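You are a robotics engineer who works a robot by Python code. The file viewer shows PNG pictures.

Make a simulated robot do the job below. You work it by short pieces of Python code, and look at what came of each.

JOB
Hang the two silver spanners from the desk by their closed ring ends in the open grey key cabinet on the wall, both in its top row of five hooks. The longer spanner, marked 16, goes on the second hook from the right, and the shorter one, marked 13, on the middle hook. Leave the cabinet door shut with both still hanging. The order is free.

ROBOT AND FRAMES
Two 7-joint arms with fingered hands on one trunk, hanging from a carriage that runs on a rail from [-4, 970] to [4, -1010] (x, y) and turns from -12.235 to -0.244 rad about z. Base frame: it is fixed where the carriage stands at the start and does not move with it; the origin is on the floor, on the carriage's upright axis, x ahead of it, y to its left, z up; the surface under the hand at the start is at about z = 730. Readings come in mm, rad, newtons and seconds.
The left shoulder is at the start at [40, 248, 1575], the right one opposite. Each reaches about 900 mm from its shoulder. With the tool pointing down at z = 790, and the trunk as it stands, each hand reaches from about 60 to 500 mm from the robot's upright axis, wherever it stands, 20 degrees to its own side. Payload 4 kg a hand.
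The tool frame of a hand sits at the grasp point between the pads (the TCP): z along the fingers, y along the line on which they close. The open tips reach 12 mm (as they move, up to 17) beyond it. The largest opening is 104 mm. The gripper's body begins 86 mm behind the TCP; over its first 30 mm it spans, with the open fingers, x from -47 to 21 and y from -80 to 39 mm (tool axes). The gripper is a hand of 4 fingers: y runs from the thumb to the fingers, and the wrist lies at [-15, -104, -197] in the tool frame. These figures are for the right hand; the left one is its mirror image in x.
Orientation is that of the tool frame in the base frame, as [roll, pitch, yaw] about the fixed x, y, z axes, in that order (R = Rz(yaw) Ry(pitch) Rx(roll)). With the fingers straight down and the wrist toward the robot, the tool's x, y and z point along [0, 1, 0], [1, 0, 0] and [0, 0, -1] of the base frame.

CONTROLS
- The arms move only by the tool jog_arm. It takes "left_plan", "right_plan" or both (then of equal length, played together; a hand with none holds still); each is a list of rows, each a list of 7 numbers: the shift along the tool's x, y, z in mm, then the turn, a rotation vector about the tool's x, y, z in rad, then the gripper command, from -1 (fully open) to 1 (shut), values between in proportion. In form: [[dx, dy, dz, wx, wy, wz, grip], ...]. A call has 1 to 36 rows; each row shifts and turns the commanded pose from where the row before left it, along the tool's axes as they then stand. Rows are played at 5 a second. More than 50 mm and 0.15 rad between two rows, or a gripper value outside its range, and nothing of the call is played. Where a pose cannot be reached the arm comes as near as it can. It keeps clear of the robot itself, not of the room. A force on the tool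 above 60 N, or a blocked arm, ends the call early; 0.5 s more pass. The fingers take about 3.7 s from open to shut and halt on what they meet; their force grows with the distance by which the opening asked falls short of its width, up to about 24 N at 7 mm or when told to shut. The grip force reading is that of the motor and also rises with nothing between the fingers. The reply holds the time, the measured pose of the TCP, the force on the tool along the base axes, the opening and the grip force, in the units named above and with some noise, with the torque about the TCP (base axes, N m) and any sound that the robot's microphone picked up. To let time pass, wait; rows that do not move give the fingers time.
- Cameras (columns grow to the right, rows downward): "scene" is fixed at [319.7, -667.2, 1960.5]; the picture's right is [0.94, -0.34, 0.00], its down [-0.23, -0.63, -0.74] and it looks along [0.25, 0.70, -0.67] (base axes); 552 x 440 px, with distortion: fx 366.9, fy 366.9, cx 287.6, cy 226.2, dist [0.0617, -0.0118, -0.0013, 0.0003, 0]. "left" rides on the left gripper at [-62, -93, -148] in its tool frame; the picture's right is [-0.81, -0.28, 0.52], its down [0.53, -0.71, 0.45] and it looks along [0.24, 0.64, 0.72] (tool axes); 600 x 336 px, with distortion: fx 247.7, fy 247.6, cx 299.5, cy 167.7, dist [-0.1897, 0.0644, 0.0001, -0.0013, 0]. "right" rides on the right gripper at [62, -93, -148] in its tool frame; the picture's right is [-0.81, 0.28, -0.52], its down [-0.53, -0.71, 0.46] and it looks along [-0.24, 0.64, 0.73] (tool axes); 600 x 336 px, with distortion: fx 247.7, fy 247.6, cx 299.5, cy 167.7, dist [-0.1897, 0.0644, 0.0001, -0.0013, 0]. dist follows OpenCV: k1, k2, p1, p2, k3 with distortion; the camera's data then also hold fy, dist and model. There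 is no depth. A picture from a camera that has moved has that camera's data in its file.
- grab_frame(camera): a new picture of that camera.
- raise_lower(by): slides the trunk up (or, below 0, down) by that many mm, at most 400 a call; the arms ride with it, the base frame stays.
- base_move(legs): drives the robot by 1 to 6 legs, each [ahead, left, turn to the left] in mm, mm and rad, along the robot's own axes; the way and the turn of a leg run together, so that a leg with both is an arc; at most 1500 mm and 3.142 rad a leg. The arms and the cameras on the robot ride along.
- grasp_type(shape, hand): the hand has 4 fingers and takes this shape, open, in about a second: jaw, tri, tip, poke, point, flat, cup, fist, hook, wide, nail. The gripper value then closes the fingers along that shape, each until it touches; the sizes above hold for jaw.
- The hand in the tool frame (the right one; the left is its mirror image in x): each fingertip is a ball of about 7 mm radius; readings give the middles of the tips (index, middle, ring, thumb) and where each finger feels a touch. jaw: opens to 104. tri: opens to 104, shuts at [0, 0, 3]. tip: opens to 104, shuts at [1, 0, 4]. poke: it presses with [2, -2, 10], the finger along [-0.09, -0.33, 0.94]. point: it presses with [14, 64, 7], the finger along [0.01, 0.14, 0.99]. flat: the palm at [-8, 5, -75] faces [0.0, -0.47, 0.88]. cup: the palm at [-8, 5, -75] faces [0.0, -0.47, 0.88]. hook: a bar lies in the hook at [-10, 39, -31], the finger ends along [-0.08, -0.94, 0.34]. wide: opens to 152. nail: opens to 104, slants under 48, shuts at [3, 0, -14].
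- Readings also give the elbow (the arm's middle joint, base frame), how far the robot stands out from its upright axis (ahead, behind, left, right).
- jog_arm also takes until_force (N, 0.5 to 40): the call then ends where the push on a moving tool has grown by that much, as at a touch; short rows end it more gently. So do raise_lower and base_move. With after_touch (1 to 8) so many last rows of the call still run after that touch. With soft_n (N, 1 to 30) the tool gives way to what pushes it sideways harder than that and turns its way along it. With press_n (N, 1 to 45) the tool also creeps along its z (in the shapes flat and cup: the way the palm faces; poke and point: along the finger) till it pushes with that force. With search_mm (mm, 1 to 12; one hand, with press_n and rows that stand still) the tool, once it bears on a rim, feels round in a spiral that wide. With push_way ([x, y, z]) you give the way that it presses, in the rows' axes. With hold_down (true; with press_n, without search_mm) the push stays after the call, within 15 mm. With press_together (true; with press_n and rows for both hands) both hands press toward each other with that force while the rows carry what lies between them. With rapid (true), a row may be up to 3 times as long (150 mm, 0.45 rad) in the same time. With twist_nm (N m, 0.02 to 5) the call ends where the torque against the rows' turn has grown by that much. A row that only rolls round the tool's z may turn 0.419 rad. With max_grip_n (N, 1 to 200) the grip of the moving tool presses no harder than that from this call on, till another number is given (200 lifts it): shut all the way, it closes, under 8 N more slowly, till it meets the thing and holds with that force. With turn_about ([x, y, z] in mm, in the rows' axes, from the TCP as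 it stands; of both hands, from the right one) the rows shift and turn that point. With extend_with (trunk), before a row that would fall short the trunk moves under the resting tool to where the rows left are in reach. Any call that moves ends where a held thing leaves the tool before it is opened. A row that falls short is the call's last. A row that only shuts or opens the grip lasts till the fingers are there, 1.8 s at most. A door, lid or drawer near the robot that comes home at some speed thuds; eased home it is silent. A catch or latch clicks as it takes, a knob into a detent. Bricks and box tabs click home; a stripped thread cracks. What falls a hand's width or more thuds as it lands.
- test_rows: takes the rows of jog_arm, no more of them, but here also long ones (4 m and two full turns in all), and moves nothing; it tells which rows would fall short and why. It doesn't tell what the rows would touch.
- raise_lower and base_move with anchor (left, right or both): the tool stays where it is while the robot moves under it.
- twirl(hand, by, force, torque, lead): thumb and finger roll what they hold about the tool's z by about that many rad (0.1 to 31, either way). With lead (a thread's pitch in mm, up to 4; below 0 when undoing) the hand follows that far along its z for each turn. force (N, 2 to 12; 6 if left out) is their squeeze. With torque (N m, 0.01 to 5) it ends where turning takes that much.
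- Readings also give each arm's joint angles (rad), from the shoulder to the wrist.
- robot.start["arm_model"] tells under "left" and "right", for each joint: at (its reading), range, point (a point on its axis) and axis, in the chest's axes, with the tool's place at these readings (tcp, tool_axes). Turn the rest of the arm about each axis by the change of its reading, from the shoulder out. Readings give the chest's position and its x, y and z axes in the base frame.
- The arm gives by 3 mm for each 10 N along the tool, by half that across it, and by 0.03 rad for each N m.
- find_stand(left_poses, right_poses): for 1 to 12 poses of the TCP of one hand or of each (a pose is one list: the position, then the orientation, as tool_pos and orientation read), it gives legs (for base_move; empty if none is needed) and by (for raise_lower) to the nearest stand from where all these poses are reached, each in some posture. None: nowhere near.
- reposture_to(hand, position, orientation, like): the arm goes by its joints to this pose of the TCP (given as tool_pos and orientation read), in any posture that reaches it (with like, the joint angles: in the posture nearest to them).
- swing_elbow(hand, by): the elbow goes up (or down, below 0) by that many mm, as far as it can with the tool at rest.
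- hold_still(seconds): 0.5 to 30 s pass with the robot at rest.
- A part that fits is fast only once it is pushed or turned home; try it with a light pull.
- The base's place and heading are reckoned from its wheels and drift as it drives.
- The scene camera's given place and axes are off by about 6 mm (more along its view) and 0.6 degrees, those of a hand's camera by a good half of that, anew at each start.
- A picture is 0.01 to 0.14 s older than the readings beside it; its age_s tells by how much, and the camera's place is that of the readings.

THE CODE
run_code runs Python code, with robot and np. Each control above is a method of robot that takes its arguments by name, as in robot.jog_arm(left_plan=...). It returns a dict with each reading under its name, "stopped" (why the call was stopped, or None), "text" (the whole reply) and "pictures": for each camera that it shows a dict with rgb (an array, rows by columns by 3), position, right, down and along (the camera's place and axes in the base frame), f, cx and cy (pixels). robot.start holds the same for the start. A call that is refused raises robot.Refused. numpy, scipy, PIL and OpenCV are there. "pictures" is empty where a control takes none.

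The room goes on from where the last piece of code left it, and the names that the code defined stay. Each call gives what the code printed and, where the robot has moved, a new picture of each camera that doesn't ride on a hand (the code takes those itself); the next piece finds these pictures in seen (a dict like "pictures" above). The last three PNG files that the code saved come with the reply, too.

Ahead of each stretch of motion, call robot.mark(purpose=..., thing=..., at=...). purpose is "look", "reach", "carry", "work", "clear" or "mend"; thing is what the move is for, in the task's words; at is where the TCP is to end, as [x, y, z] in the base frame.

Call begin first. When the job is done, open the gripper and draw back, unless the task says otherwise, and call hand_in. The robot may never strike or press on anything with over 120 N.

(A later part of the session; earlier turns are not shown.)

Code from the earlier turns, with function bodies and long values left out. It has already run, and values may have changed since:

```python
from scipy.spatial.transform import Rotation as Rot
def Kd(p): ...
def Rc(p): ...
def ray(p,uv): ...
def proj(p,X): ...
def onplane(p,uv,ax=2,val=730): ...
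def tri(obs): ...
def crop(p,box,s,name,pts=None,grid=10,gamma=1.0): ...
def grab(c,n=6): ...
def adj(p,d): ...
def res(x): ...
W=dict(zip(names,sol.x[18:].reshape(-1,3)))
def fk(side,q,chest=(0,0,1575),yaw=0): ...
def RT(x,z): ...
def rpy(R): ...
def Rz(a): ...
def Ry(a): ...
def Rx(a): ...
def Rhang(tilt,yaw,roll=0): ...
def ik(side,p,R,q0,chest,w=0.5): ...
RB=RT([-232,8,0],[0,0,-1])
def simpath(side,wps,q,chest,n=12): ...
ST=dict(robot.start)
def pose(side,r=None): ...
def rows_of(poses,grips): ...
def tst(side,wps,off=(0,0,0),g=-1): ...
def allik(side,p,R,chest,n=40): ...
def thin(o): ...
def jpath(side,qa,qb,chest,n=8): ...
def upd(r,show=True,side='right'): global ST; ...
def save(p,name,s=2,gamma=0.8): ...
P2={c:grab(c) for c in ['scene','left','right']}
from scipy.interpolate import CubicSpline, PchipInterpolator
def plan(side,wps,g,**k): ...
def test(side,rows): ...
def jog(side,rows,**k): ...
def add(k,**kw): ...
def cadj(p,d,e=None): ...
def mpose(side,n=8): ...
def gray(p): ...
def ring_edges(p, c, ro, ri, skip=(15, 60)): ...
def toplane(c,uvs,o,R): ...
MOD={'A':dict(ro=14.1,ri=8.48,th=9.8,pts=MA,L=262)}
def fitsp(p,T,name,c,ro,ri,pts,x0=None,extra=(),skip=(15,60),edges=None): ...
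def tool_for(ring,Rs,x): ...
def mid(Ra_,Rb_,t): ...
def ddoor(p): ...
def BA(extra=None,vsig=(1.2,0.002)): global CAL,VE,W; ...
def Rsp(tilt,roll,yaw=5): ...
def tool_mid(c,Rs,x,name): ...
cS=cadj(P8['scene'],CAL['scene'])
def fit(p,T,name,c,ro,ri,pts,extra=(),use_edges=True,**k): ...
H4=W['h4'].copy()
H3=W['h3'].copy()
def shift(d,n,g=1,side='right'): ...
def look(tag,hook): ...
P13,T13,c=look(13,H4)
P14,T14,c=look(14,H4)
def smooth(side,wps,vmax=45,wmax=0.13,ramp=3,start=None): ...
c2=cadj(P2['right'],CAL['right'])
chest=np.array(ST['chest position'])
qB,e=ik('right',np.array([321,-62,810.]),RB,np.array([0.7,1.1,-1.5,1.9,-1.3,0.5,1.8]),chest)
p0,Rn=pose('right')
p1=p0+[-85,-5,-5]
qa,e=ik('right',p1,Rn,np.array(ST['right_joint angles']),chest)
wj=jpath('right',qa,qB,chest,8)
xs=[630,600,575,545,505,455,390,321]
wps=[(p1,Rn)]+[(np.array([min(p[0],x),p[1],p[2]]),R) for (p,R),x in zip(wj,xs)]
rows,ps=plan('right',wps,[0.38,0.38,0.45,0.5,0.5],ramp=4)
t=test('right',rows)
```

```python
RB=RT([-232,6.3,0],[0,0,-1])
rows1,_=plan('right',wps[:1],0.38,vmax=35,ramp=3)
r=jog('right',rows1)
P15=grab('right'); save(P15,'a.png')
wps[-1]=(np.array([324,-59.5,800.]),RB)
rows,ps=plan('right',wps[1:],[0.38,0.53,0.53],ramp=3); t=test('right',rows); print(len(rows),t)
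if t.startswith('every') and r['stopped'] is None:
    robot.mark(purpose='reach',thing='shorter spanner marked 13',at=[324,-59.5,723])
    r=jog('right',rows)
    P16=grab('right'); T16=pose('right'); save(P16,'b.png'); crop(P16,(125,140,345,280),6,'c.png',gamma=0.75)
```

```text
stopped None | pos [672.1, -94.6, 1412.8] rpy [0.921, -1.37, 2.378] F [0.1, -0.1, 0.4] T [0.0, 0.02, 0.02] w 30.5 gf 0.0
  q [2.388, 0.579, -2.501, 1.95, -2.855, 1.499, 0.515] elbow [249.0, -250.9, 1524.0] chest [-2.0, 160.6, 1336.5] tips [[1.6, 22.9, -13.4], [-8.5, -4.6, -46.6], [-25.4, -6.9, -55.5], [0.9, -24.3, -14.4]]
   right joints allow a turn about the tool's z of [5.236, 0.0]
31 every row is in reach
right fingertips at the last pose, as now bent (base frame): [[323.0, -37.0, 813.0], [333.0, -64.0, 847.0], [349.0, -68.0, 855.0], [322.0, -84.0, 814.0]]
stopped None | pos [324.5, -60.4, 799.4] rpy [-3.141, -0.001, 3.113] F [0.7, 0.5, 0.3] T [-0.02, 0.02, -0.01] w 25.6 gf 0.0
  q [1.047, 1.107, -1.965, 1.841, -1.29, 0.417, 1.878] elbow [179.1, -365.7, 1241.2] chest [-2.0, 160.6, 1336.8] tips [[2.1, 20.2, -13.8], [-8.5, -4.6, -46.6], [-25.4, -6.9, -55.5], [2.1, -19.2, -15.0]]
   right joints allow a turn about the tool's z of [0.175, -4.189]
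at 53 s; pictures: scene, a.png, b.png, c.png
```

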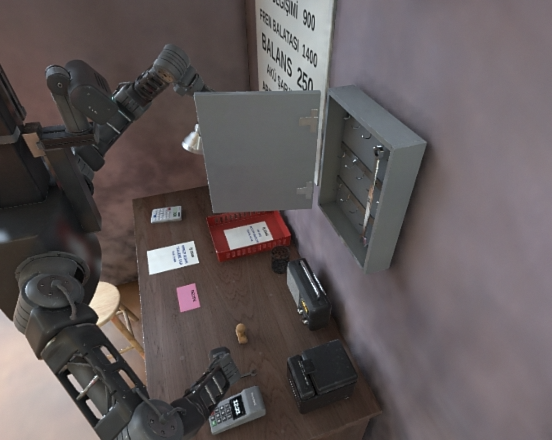

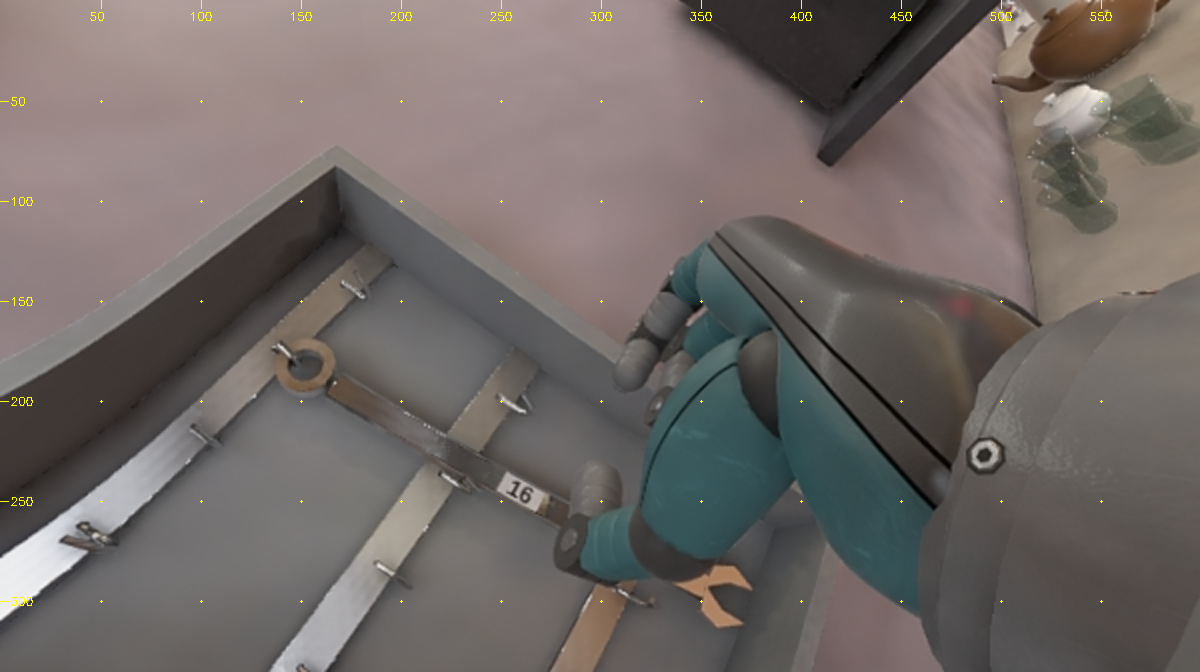

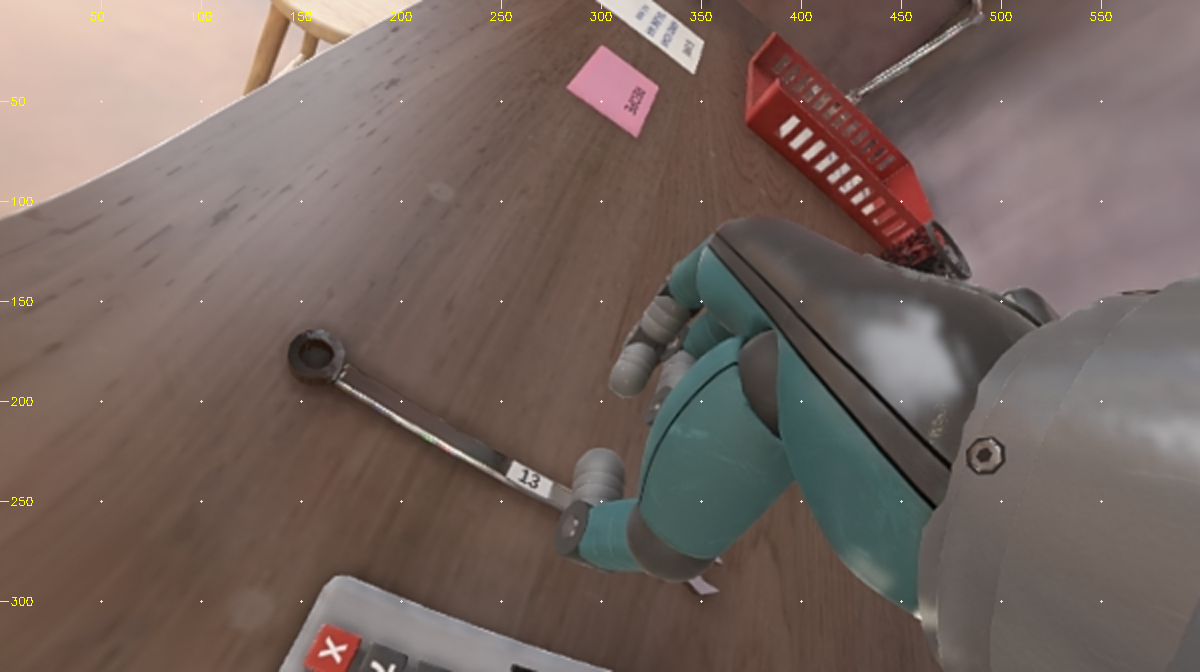

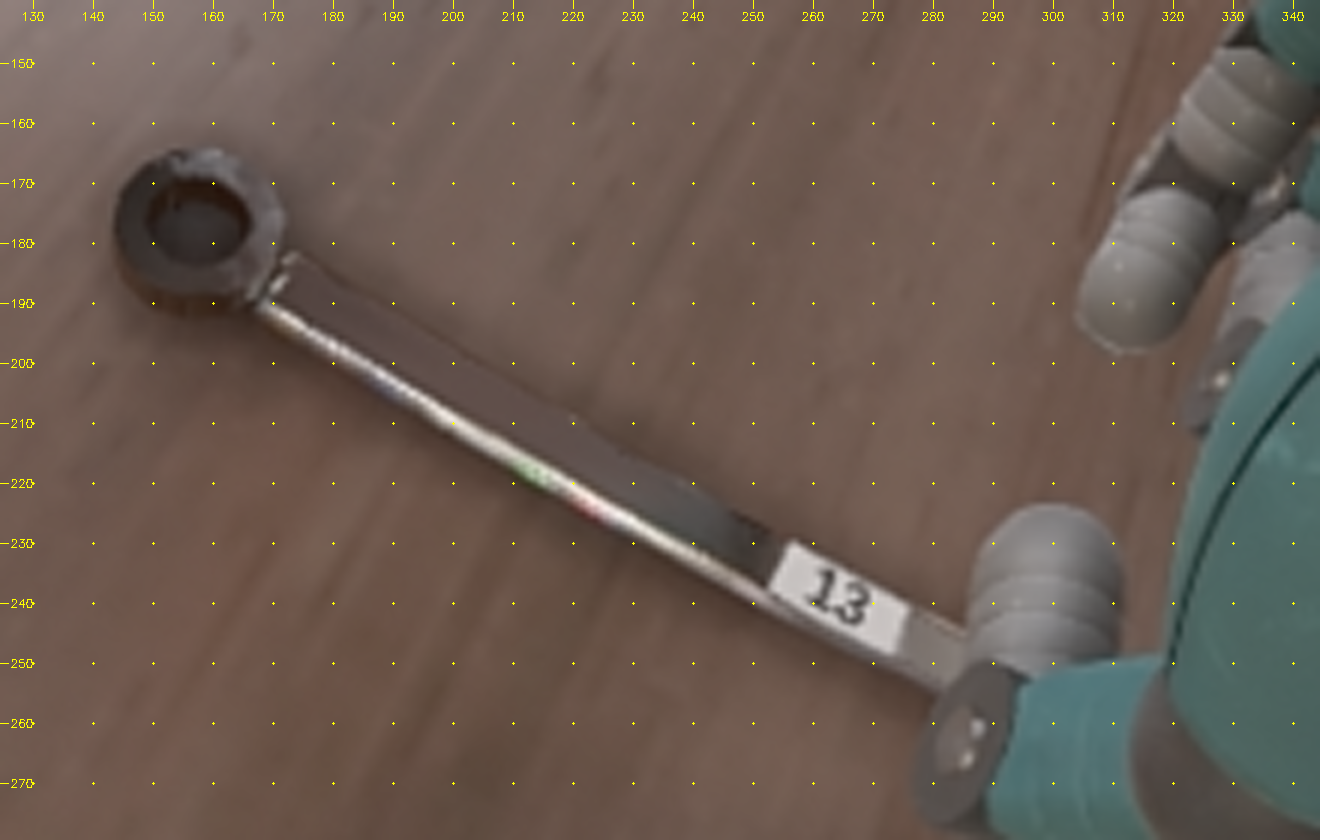

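```python
c=cadj(P16,CAL['right'])
Br=onplane(c,(157.6,176.4),2,738.3); lab=np.array([onplane(c,uv,2,735.8) for uv in [(256.3,229.5),(276.5,240.5),(273,248.8),(252.3,237.7)]])
print(Br,lab,lab.mean(0),np.linalg.norm(onplane(c,(143.5,176.5),2,738.3)-onplane(c,(172,176.5),2,738.3)),np.linalg.norm(onplane(c,(149,176.5),2,738.3)-onplane(c,(166.2,176.5),2,738.3)))
u=Br-lab.mean(0); u[2]=0; u/=np.linalg.norm(u); RB=RT(u,[0,0,-1])
pg=Br-u*108.5+RB[:,1]*2.0; pg[2]=725.5; print(pg,u)
assert np.linalg.norm(pg[:2]-[324,-59.5])<8 and u[0]<-0.99
rows,ps=plan('right',[(pg,RB)],0.53,vmax=25)
r=jog('right',rows)
r=jog('right',[[0,0,0,0,0,0,0.53]]*7,press_n=3)
P17=grab('right'); T17=pose('right'); crop(P17,(120,80,350,280),5,'b.png',gamma=0.75)
```

```text
[214.638 -58.202 738.3  ] [[314.404 -56.331 735.8  ]
 [337.099 -56.979 735.8  ]
 [336.456 -66.114 735.8  ]
 [313.768 -65.383 735.8  ]] [325.431 -61.202 735.8  ] 23.452931276473784 14.14631127658736
[323.152 -59.139 725.5  ] [-1.     0.027  0.   ]
stopped None | pos [323.4, -58.9, 725.8] rpy [3.141, -0.002, 3.113] F [0.0, -0.8, -1.0] T [0.01, 0.01, -0.01] w 25.6 gf 0.1
  q [0.852, 0.965, -1.873, 1.606, -1.129, 0.375, 1.642] elbow [188.5, -339.0, 1195.6] chest [-2.0, 160.7, 1336.8] tips [[2.1, 20.2, -13.8], [-8.5, -4.6, -46.6], [-25.4, -6.9, -55.5], [2.1, -19.2, -15.0]]
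   right joints allow a turn about the tool's z of [4.014, -4.189]
stopped None | pos [323.5, -57.2, 722.2] rpy [3.139, -0.002, 3.113] F [-0.5, 0.9, 3.0] T [0.06, -0.01, 0.0] w 25.0 gf 0.1
  q [0.836, 0.958, -1.862, 1.592, -1.115, 0.377, 1.623] elbow [189.1, -335.6, 1186.1] chest [-1.9, 160.6, 1336.8] tips [[3.3, 19.3, -13.6], [-8.5, -4.6, -46.6], [-25.4, -6.9, -55.5], [1.8, -19.7, -16.0]]
   left_mean force [-0.07, 0.09, -0.02]
   right_mean force [0.05, 0.11, 1.62]
   right_touch [[5.5, 15.4, -6.5], None, None, None]
   right joints allow a turn about the tool's z of [4.014, -4.189]
at 57 s; pictures: scene, b.png
```

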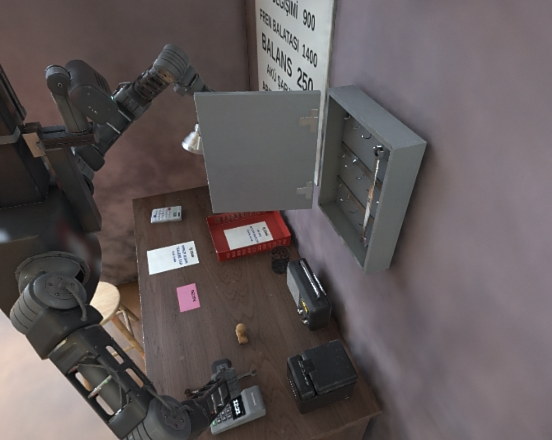

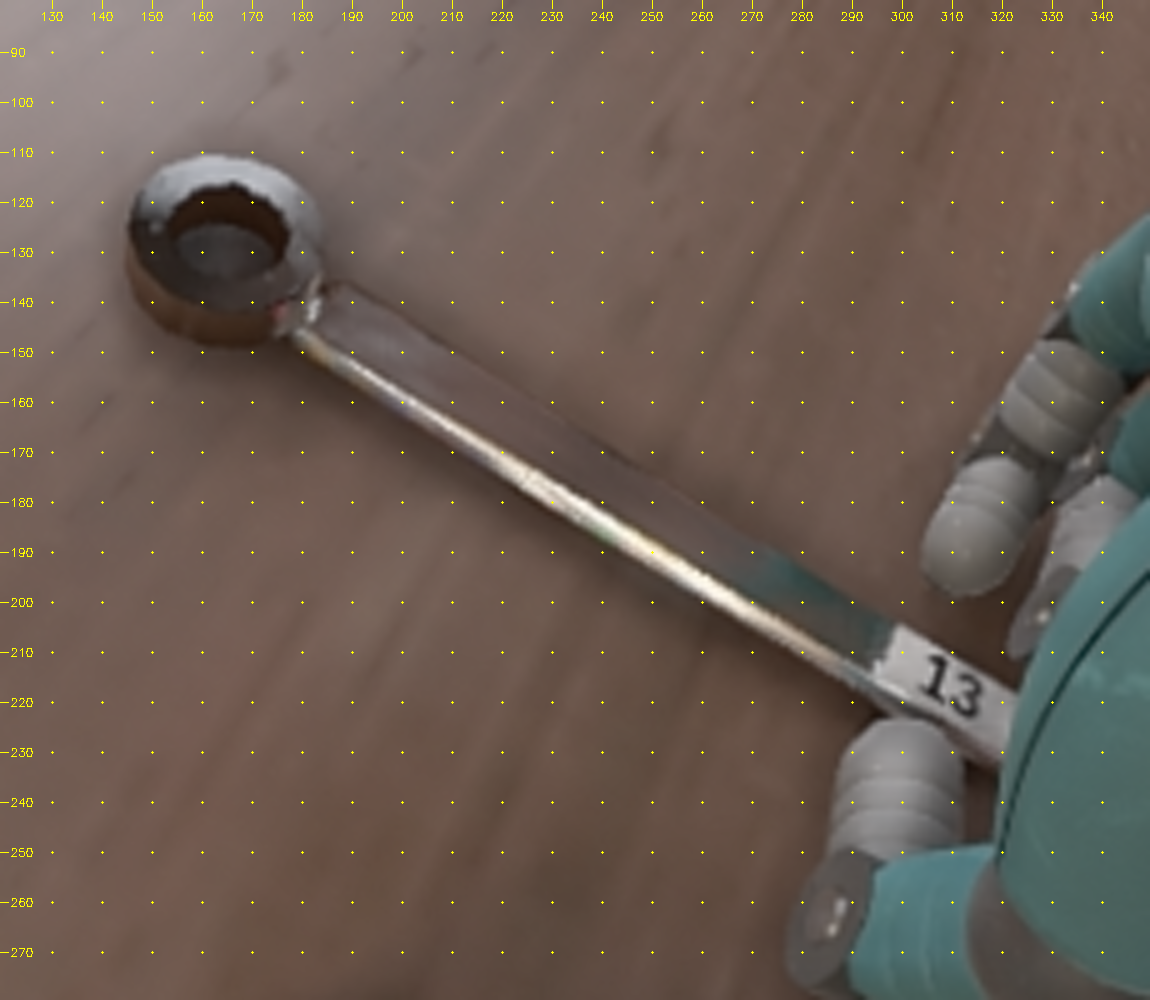

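```python
r=jog('right',[[0,0,0,0,0,0,1]]*3,press_n=3,max_grip_n=7)
P18=grab('right'); T18=pose('right'); crop(P18,(120,80,350,280),5,'b.png',gamma=0.75)
c17=cadj(P17,CAL['right']); c16=cadj(P16,CAL['right'])
print(tri([(c16,(157.6,176.4)),(c17,(164.9,125.6))]),tri([(c16,(256.3,229.5)),(c17,(299.3,204.3))]))
```

```text
stopped None | pos [322.7, -59.2, 723.3] rpy [-3.141, -0.002, 3.113] F [-0.4, -0.7, 5.2] T [0.05, 0.0, 0.02] w 5.7 gf 7.1
  q [0.841, 0.962, -1.866, 1.595, -1.122, 0.377, 1.628] elbow [188.9, -337.6, 1186.8] chest [-1.9, 160.2, 1336.8] tips [[3.8, 8.5, -13.0], [-8.2, -3.7, -55.5], [-25.4, -6.2, -62.5], [2.7, -15.6, -13.4]]
   left_mean force [-0.32, -0.16, -0.23]
   right_mean force [-0.52, -1.04, 4.7]
   right_touch [[1.1, 3.9, -7.6], None, None, [0.1, -10.0, -9.5]]
   right joints allow a turn about the tool's z of [4.014, -4.189]
(array([216.061, -61.769, 746.349]), [[-0.3, -0.0], [0.5, 0.1]]) (array([312.743, -58.17 , 740.665]), [[-0.3, -0.4], [0.4, 0.6]])
at 59 s; pictures: scene, b.png
```

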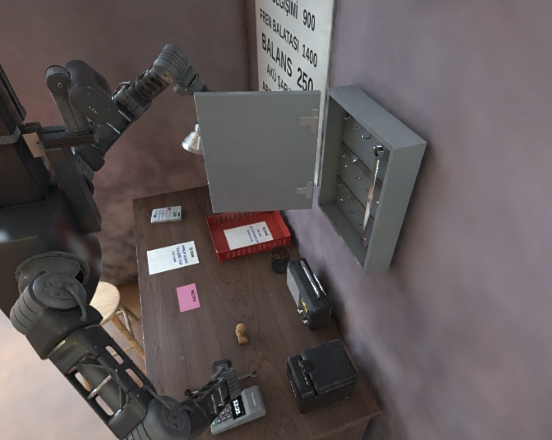

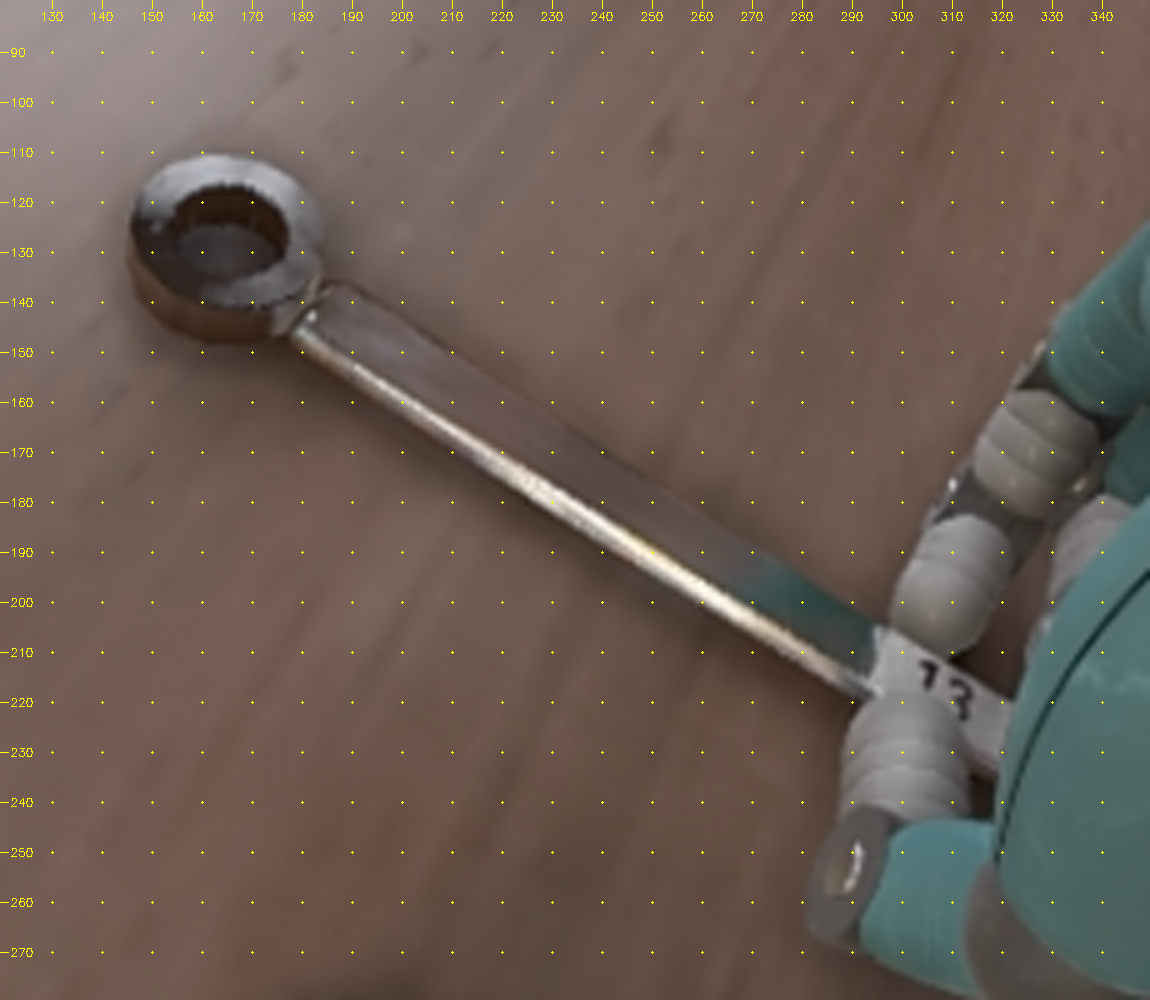

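```python
robot.mark(purpose='carry',thing='shorter spanner marked 13',at=[750,5,1440])
r=jog('right',[[0,0,-1,0,0,0,1],[0,0,-3,0,0,0,1]]+[[0,0,-8,0,0,0,1]]*4,max_grip_n=9)
P19=grab('right'); T19=pose('right'); crop(P19,(100,80,350,280),5,'b.png',gamma=0.75); save(P19,'a.png')
```

```text
stopped None | pos [323.1, -57.9, 758.7] rpy [-3.141, 0.0, 3.113] F [0.0, 0.3, -0.4] T [0.0, 0.02, 0.01] w 4.6 gf 9.1
  q [0.941, 1.028, -1.925, 1.716, -1.208, 0.38, 1.756] elbow [187.9, -350.5, 1214.5] chest [-2.0, 160.5, 1336.8] tips [[4.6, 7.6, -13.7], [-8.3, -1.5, -59.1], [-24.3, -4.8, -66.4], [3.0, -14.6, -14.9]]
   right_touch [[1.0, 3.9, -6.4], None, None, [0.5, -9.4, -8.7]]
   right joints allow a turn about the tool's z of [0.175, -4.189]
at 60 s; pictures: scene, b.png, a.png
```

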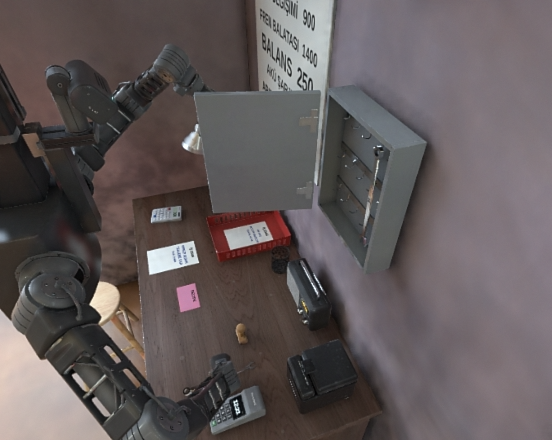

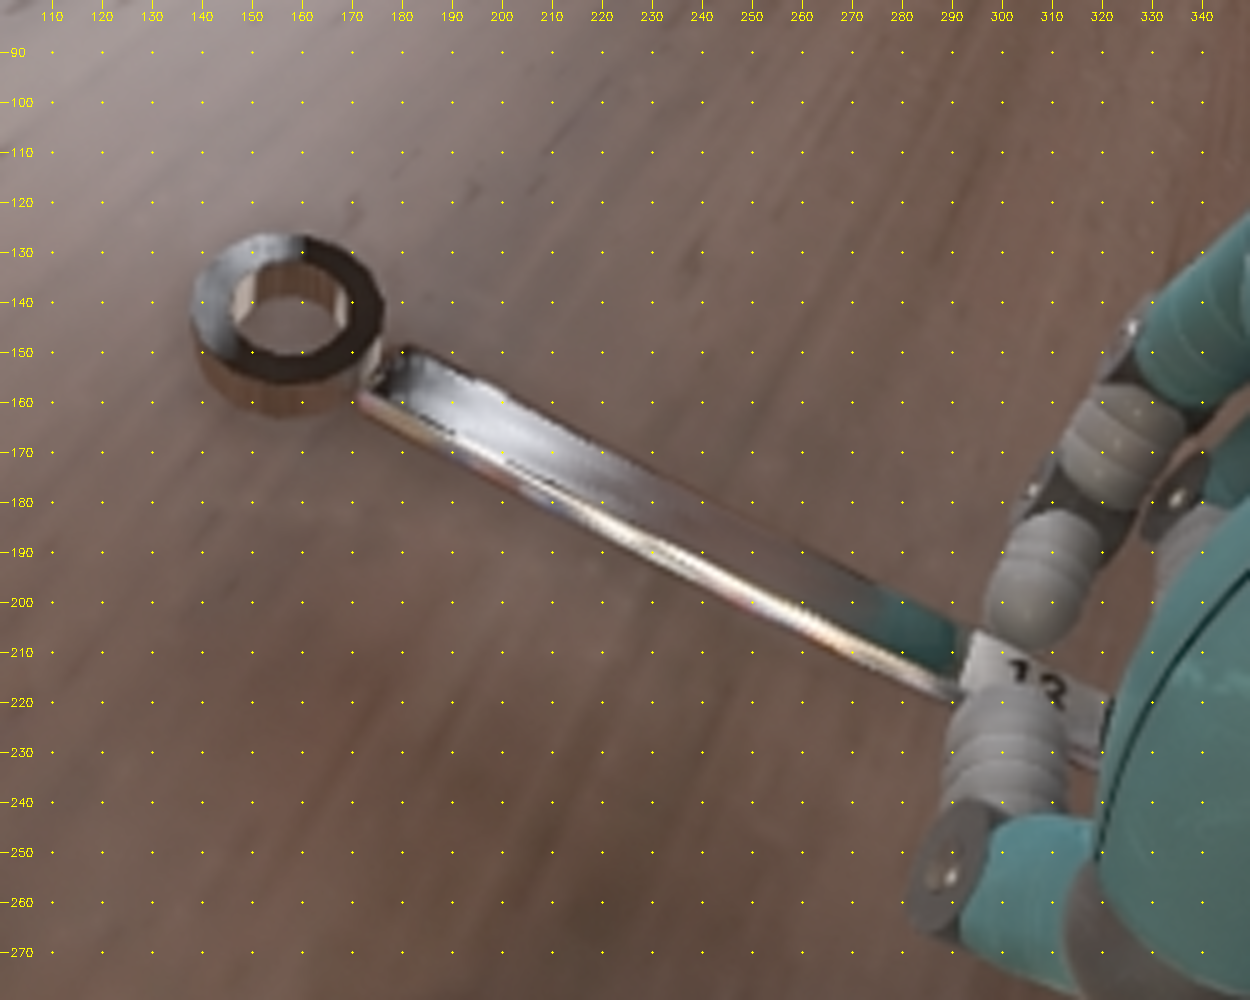

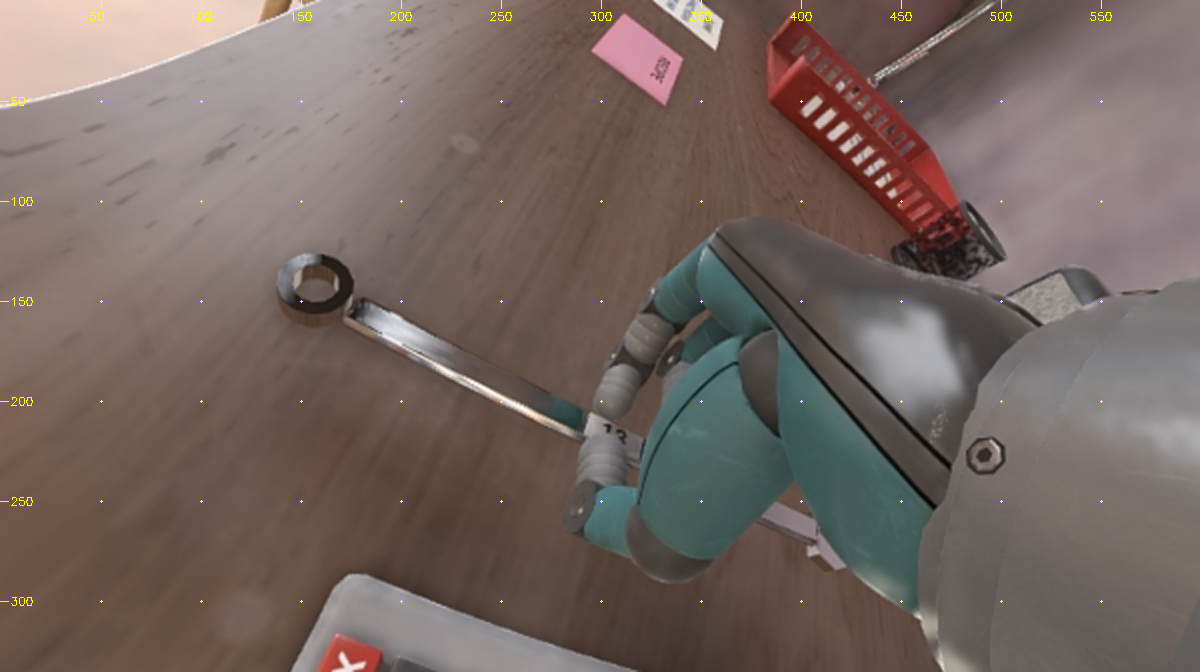

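```python
o17=onplane(c17,(164.9,125.6),2,738.3)
MB=np.array([RB.T@(onplane(c17,uv,2,735.8)-o17) for uv in [(188,135.3),(180.3,145.2),(299.3,204.3),(295.8,214.8)]]); print(MB)
MOD['B']=dict(ro=11.6,ri=6.95,th=8.0,pts=MB,L=232)
x19=fit(P19,T19,'B',(157.3,141.3),(19.5,15),(11.5,9.2),[(181.3,148.3),(173.7,158),(294.7,205.3),(291.5,216.5)],use_edges=False)
Rs=Rsp(25,11,7)
pe,Re=tool_mid((703,-16,1562),Rs,x19,'B'); print(pe,Re)
chest=np.array(ST['chest position'])
qa,e=ik('right',np.array([330,-58,835.]),RB,np.array(ST['right_joint angles']),chest); print(qa,e)
qH,e=ik('right',pe,Re,np.array([2.0,0.6,-1.7,1.8,-2.4,1.6,-0.3]),chest); print(qH,e)
wj=jpath('right',qa,qH,chest,8)
xs=[400,470,530,570,600,620,638,999]
wps=[(np.array([330,-58,835.]),RB)]+[(np.array([min(p[0],x),p[1],p[2]]),R) for (p,R),x in zip(wj,xs)]
wps[-1]=(pe,Re)
Rrel=Rot.from_rotvec(x19[3:]).as_matrix()
for p,R in wps: print(p.round(),R[:,2].round(2),R[:,0].round(2),'ring',(p+R@x19[:3]).round(),'end',(p+R@(x19[:3]-Rrel[:,0]*232)).round(),round(ddoor(p+R@[-15,-104,-197])),round(ddoor(p+R@(x19[:3]-Rrel[:,0]*232))))
rows,ps=plan('right',wps,1,vmax=42,wmax=0.125,ramp=3); t=test('right',rows); print(len(rows),t)
pf,Rf_=tool_mid((755,-16,1546),Rsp(7,12,7),x19,'B'); print(ddoor(pf+Rf_@[-15,-104,-197]),ddoor(pf+Rf_@[62,-93,-148]))
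print(tst('right',ps[2::2]+[(pe,Re),tool_mid((751,-16,1551),Rs,x19,'B'),(pf,Rf_)]))
```

```text
[[ -14.161    4.816    2.5  ]
 [ -14.512   -4.424    2.5  ]
 [-101.118    4.612    2.5  ]
 [-101.159   -4.212    2.5  ]]
points fit [110.9  -7.4  -0.3] [-0.5 -7.6 -1.2] 0.9 [212.  -62.1 759. ]
ring mid [212.6 -62.1 755.1] up [-0.991  0.008 -0.133] axis [ 0.133  0.006 -0.991]
[ 667.081    0.406 1458.609] [[ 0.302  0.112  0.947]
 [-0.218 -0.959  0.183]
 [ 0.928 -0.262 -0.265]]
[ 1.096  1.164 -1.934  1.926 -1.352  0.477  1.972] 0.0017997615603260503
[ 2.012  0.573 -1.604  1.708 -2.378  1.692 -0.061] 0.0004115051518896529
[330. -58. 835.] [ 0.  0. -1.] [-1.    0.03  0.  ] ring [219. -62. 835.] end [449. -64. 866.] 423 454
[400. -56. 868.] [ 0.28 -0.05 -0.96] [-0.9  -0.37 -0.25] ring [ 303. -104.  842.] end [499. -13. 928.] 369 370
[470. -53. 916.] [ 0.54 -0.03 -0.84] [-0.61 -0.71 -0.36] ring [ 407. -136.  879.] end [527.  30. 987.] 312 295
[530. -48. 980.] [ 0.72  0.04 -0.69] [-0.24 -0.92 -0.3 ] ring [ 508. -153.  951.] end [ 538.   60. 1040.] 261 234
[ 570.  -40. 1059.] [ 0.83  0.13 -0.54] [ 0.1  -0.99 -0.09] ring [ 584. -150. 1055.] end [ 534.   74. 1089.] 224 184
[ 600.  -30. 1150.] [ 0.88  0.21 -0.43] [ 0.32 -0.92  0.22] ring [ 638. -130. 1181.] end [ 535.   74. 1140.] 196 140
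[ 620.  -20. 1250.] [ 0.9   0.25 -0.35] [ 0.41 -0.74  0.53] ring [ 667.  -97. 1315.] end [ 543.   62. 1200.] 170 107
[ 638.   -9. 1354.] [ 0.92  0.24 -0.31] [ 0.39 -0.49  0.78] ring [ 681.  -57. 1445.] end [ 563.   44. 1273.] 141 105
[ 667.    0. 1459.] [ 0.95  0.18 -0.26] [ 0.3  -0.22  0.93] ring [ 699.  -17. 1564.] end [ 601.   23. 1357.] 108 115
31 every row is in reach
right fingertips at the last pose, as now bent (base frame): [[656.0, -10.0, 1464.0], [607.0, -6.0, 1467.0], [595.0, -1.0, 1454.0], [651.0, 11.0, 1469.0]]
71.92149441158645 81.65622266553743
every row is in reach
right fingertips at the last pose, as now bent (base frame): [[740.0, -6.0, 1440.0], [693.0, 1.0, 1428.0], [686.0, 7.0, 1412.0], [735.0, 16.0, 1443.0]]
at 60 s; pictures: scene
```

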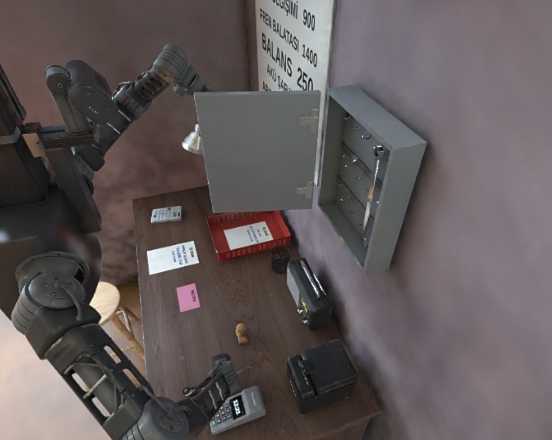

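```python
r=jog('right',rows)
P20,T20,c=look(20,H3)
crop(P20['right'],(70,80,330,280),5,'a.png',gamma=0.8)
print(proj(c,[W[k] for k in ['h2','h3','h4','m2','m3','m4','h3base']]))
```

```text
stopped None | pos [667.0, 0.2, 1459.3] rpy [-2.372, -1.189, -0.616] F [0.6, -0.9, -0.5] T [-0.02, -0.05, -0.03] w 4.5 gf 8.8
  q [2.283, 0.524, -1.932, 1.707, -2.164, 1.524, 0.073] elbow [266.9, -227.4, 1523.3] chest [-2.1, 160.6, 1336.7] tips [[4.6, 7.6, -13.7], [-8.3, -1.5, -59.1], [-24.3, -4.8, -66.4], [2.3, -13.7, -14.3]]
   right_touch [[0.8, 2.5, -6.8], None, None, [0.0, -9.3, -7.6]]
   right joints allow a turn about the tool's z of [3.316, -1.222]
hook px [[152.998 162.468]] [[362.19  135.856]]
[[125.84  228.754]
 [152.998 162.468]
 [178.611 111.016]
 [247.045 263.266]
 [260.092 210.782]
 [271.634 165.437]
 [134.803 162.68 ]]
at 67 s; pictures: scene, c.png, a.png
```

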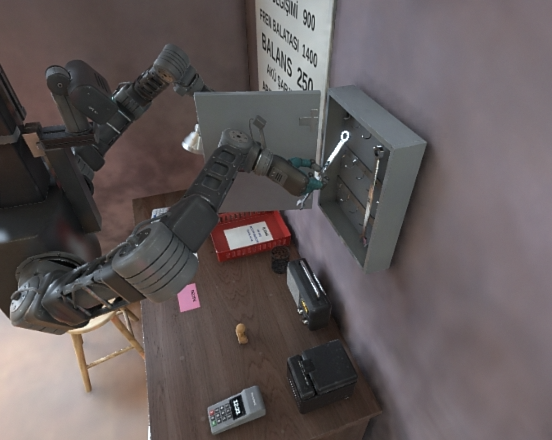

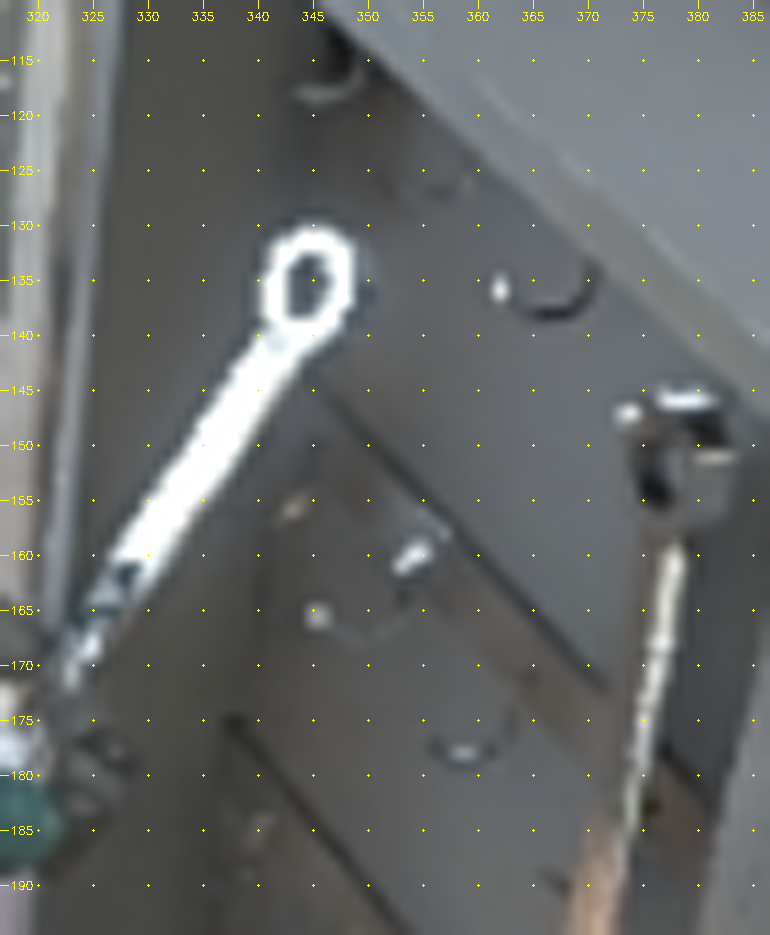

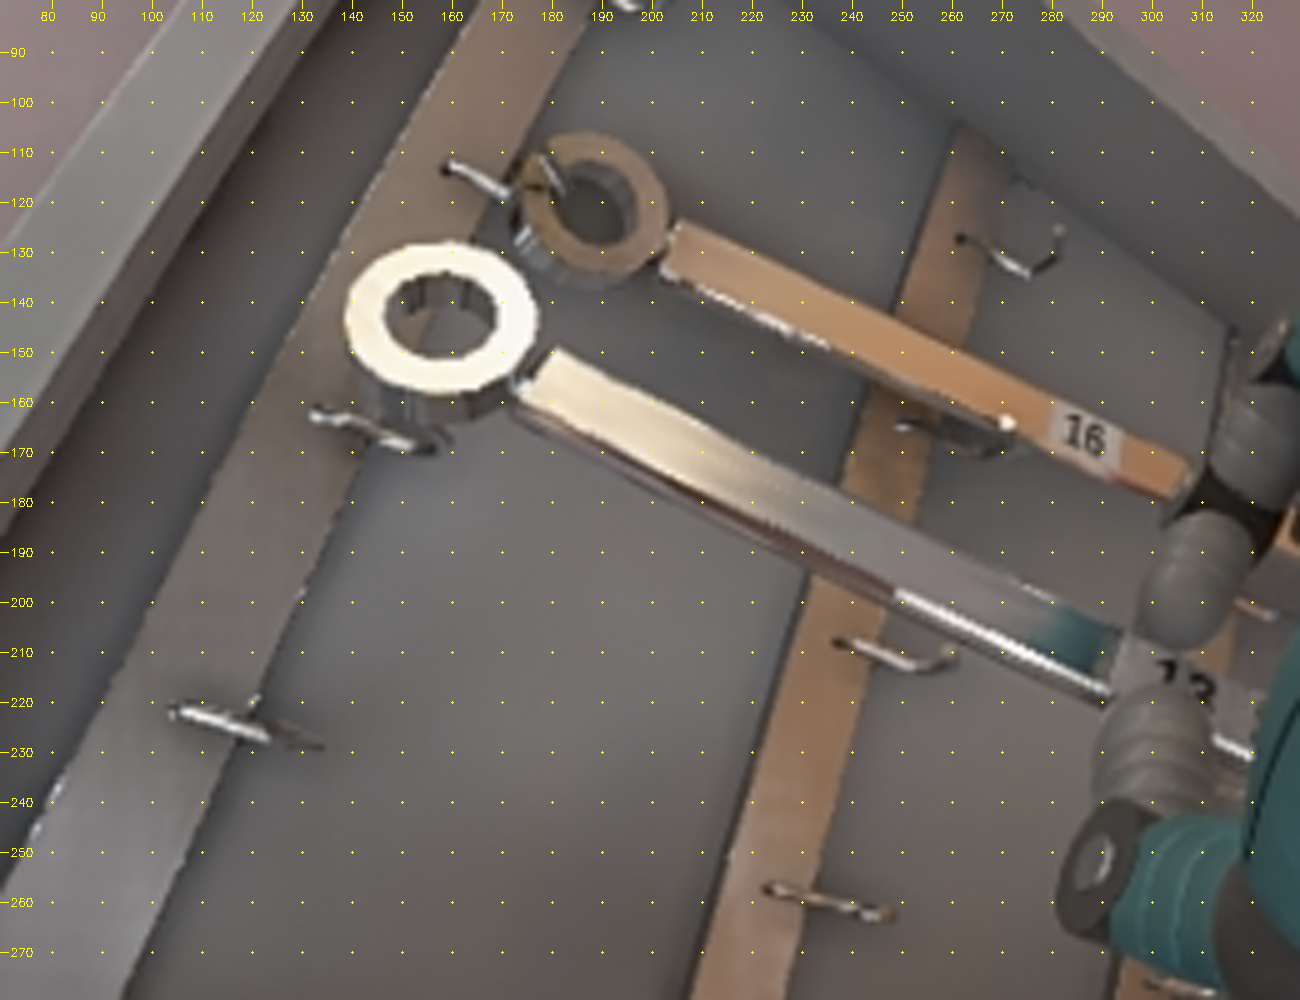

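```python
x20=fit(P20['right'],T20,'B',(157.8,143),(19.5,15),(11.2,8.8),[(181,149),(173.5,158.5),(294.7,205.3),(291.5,216.5)],extra=[(cS,(0,0,0),(344.6,135.3))],use_edges=False)
# known points appear about (-0.8,-0.8) px from their projections in this view
X,e=tri([(c,(157.8+.8,142.6+.8)),(cS,(344.6+.3,135.3+.1))])
Rs20=T20[1]@Rot.from_rotvec(x20[3:]).as_matrix(); m=X+4*Rs20[:,2]; print(m,e,H3)
ax=np.array([np.cos(.52),0,-np.sin(.52)])
d=H3-11*ax-m; print(d)
assert 22<d[0]<36 and abs(d[1])<6 and abs(d[2])<6
r=jog('right',shift(d*.15,1)+shift(d*.7,3)+shift(d*.15,1))
P21,T21,c=look(21,H3)
print(proj(c,[W[k] for k in ['h4','m3','m4']]))
```

```text
points fit [112.1  -7.    0.7] [-0.5 -7.6 -1.6] 3.2 [ 700.9  -17.1 1565. ]
ring mid [ 704.5  -16.3 1563.4] up [ 0.424 -0.162  0.891] axis [ 0.899  0.199 -0.391]
[ 702.342  -14.642 1563.054] [[-0.9, -0.0], [-0.0, 0.2]] [ 742.984  -15.998 1556.603]
[31.096 -1.356 -0.985]
stopped None | pos [697.2, 0.6, 1457.2] rpy [-2.368, -1.188, -0.619] F [0.5, -0.2, -0.7] T [-0.01, -0.02, -0.02] w 4.8 gf 9.1
  q [2.243, 0.482, -1.937, 1.597, -2.18, 1.471, 0.04] elbow [278.4, -213.6, 1513.9] chest [-2.0, 160.6, 1336.7] tips [[3.5, 6.2, -14.8], [-8.3, -1.5, -59.1], [-24.3, -4.8, -66.4], [1.3, -14.6, -13.0]]
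   right_touch [[0.2, 0.3, -8.7], None, None, [0.5, -11.6, -5.2]]
   right joints allow a turn about the tool's z of [3.316, -1.222]
hook px [[159.326 150.135]] [[362.19  135.856]]
[[187.884  93.816]
 [276.638 205.981]
 [287.809 156.742]]
at 68 s; pictures: scene, a.png, c.png
```

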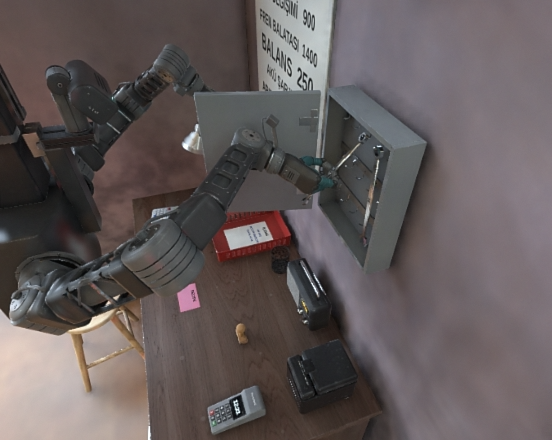

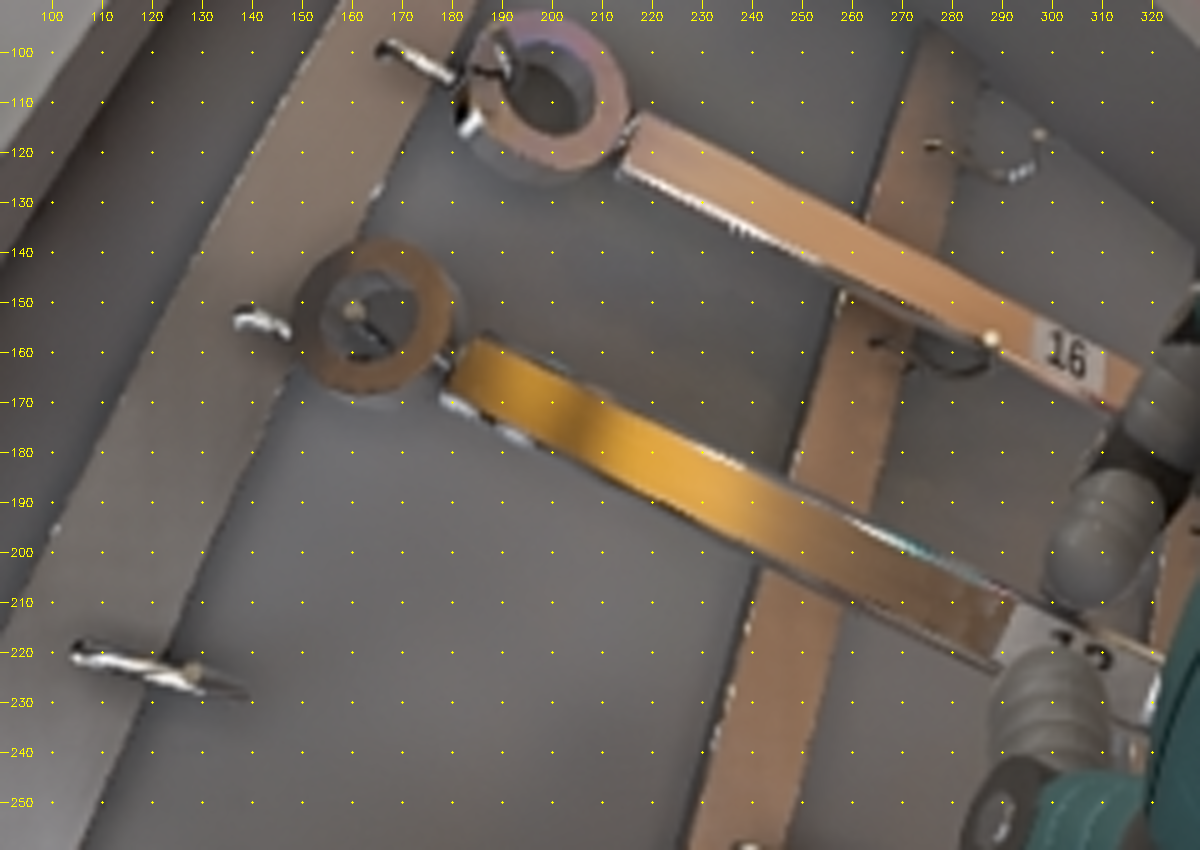

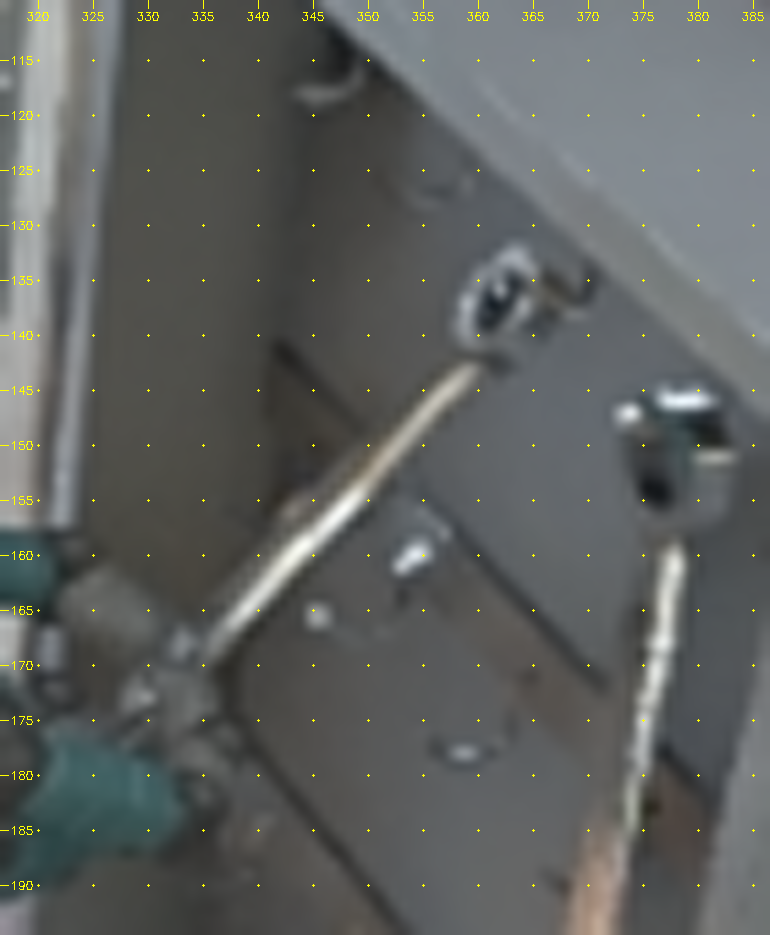

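```python
crop(P21['right'],(130,125,200,185),14,'a.png',gamma=0.65,grid=5)
crop(P21['scene'],(350,122,378,150),30,'b.png',gamma=0.65,grid=5)
crop(P21['right'],(270,170,450,320),6,'c.png',gamma=0.65)
print(tri([(c,(163.9,152.9)),(cS,(361.8,137))]), tri([(c,(160.3,151.8)),(cS,(362.1,135.8))]))
```

```text
(array([ 742.817,  -15.471, 1553.266]), [[-0.4, 0.0], [-0.0, 0.1]]) (array([ 743.29 ,  -15.13 , 1555.847]), [[-0.6, 0.0], [-0.0, 0.2]])
at 68 s; pictures: a.png, b.png, c.png
```

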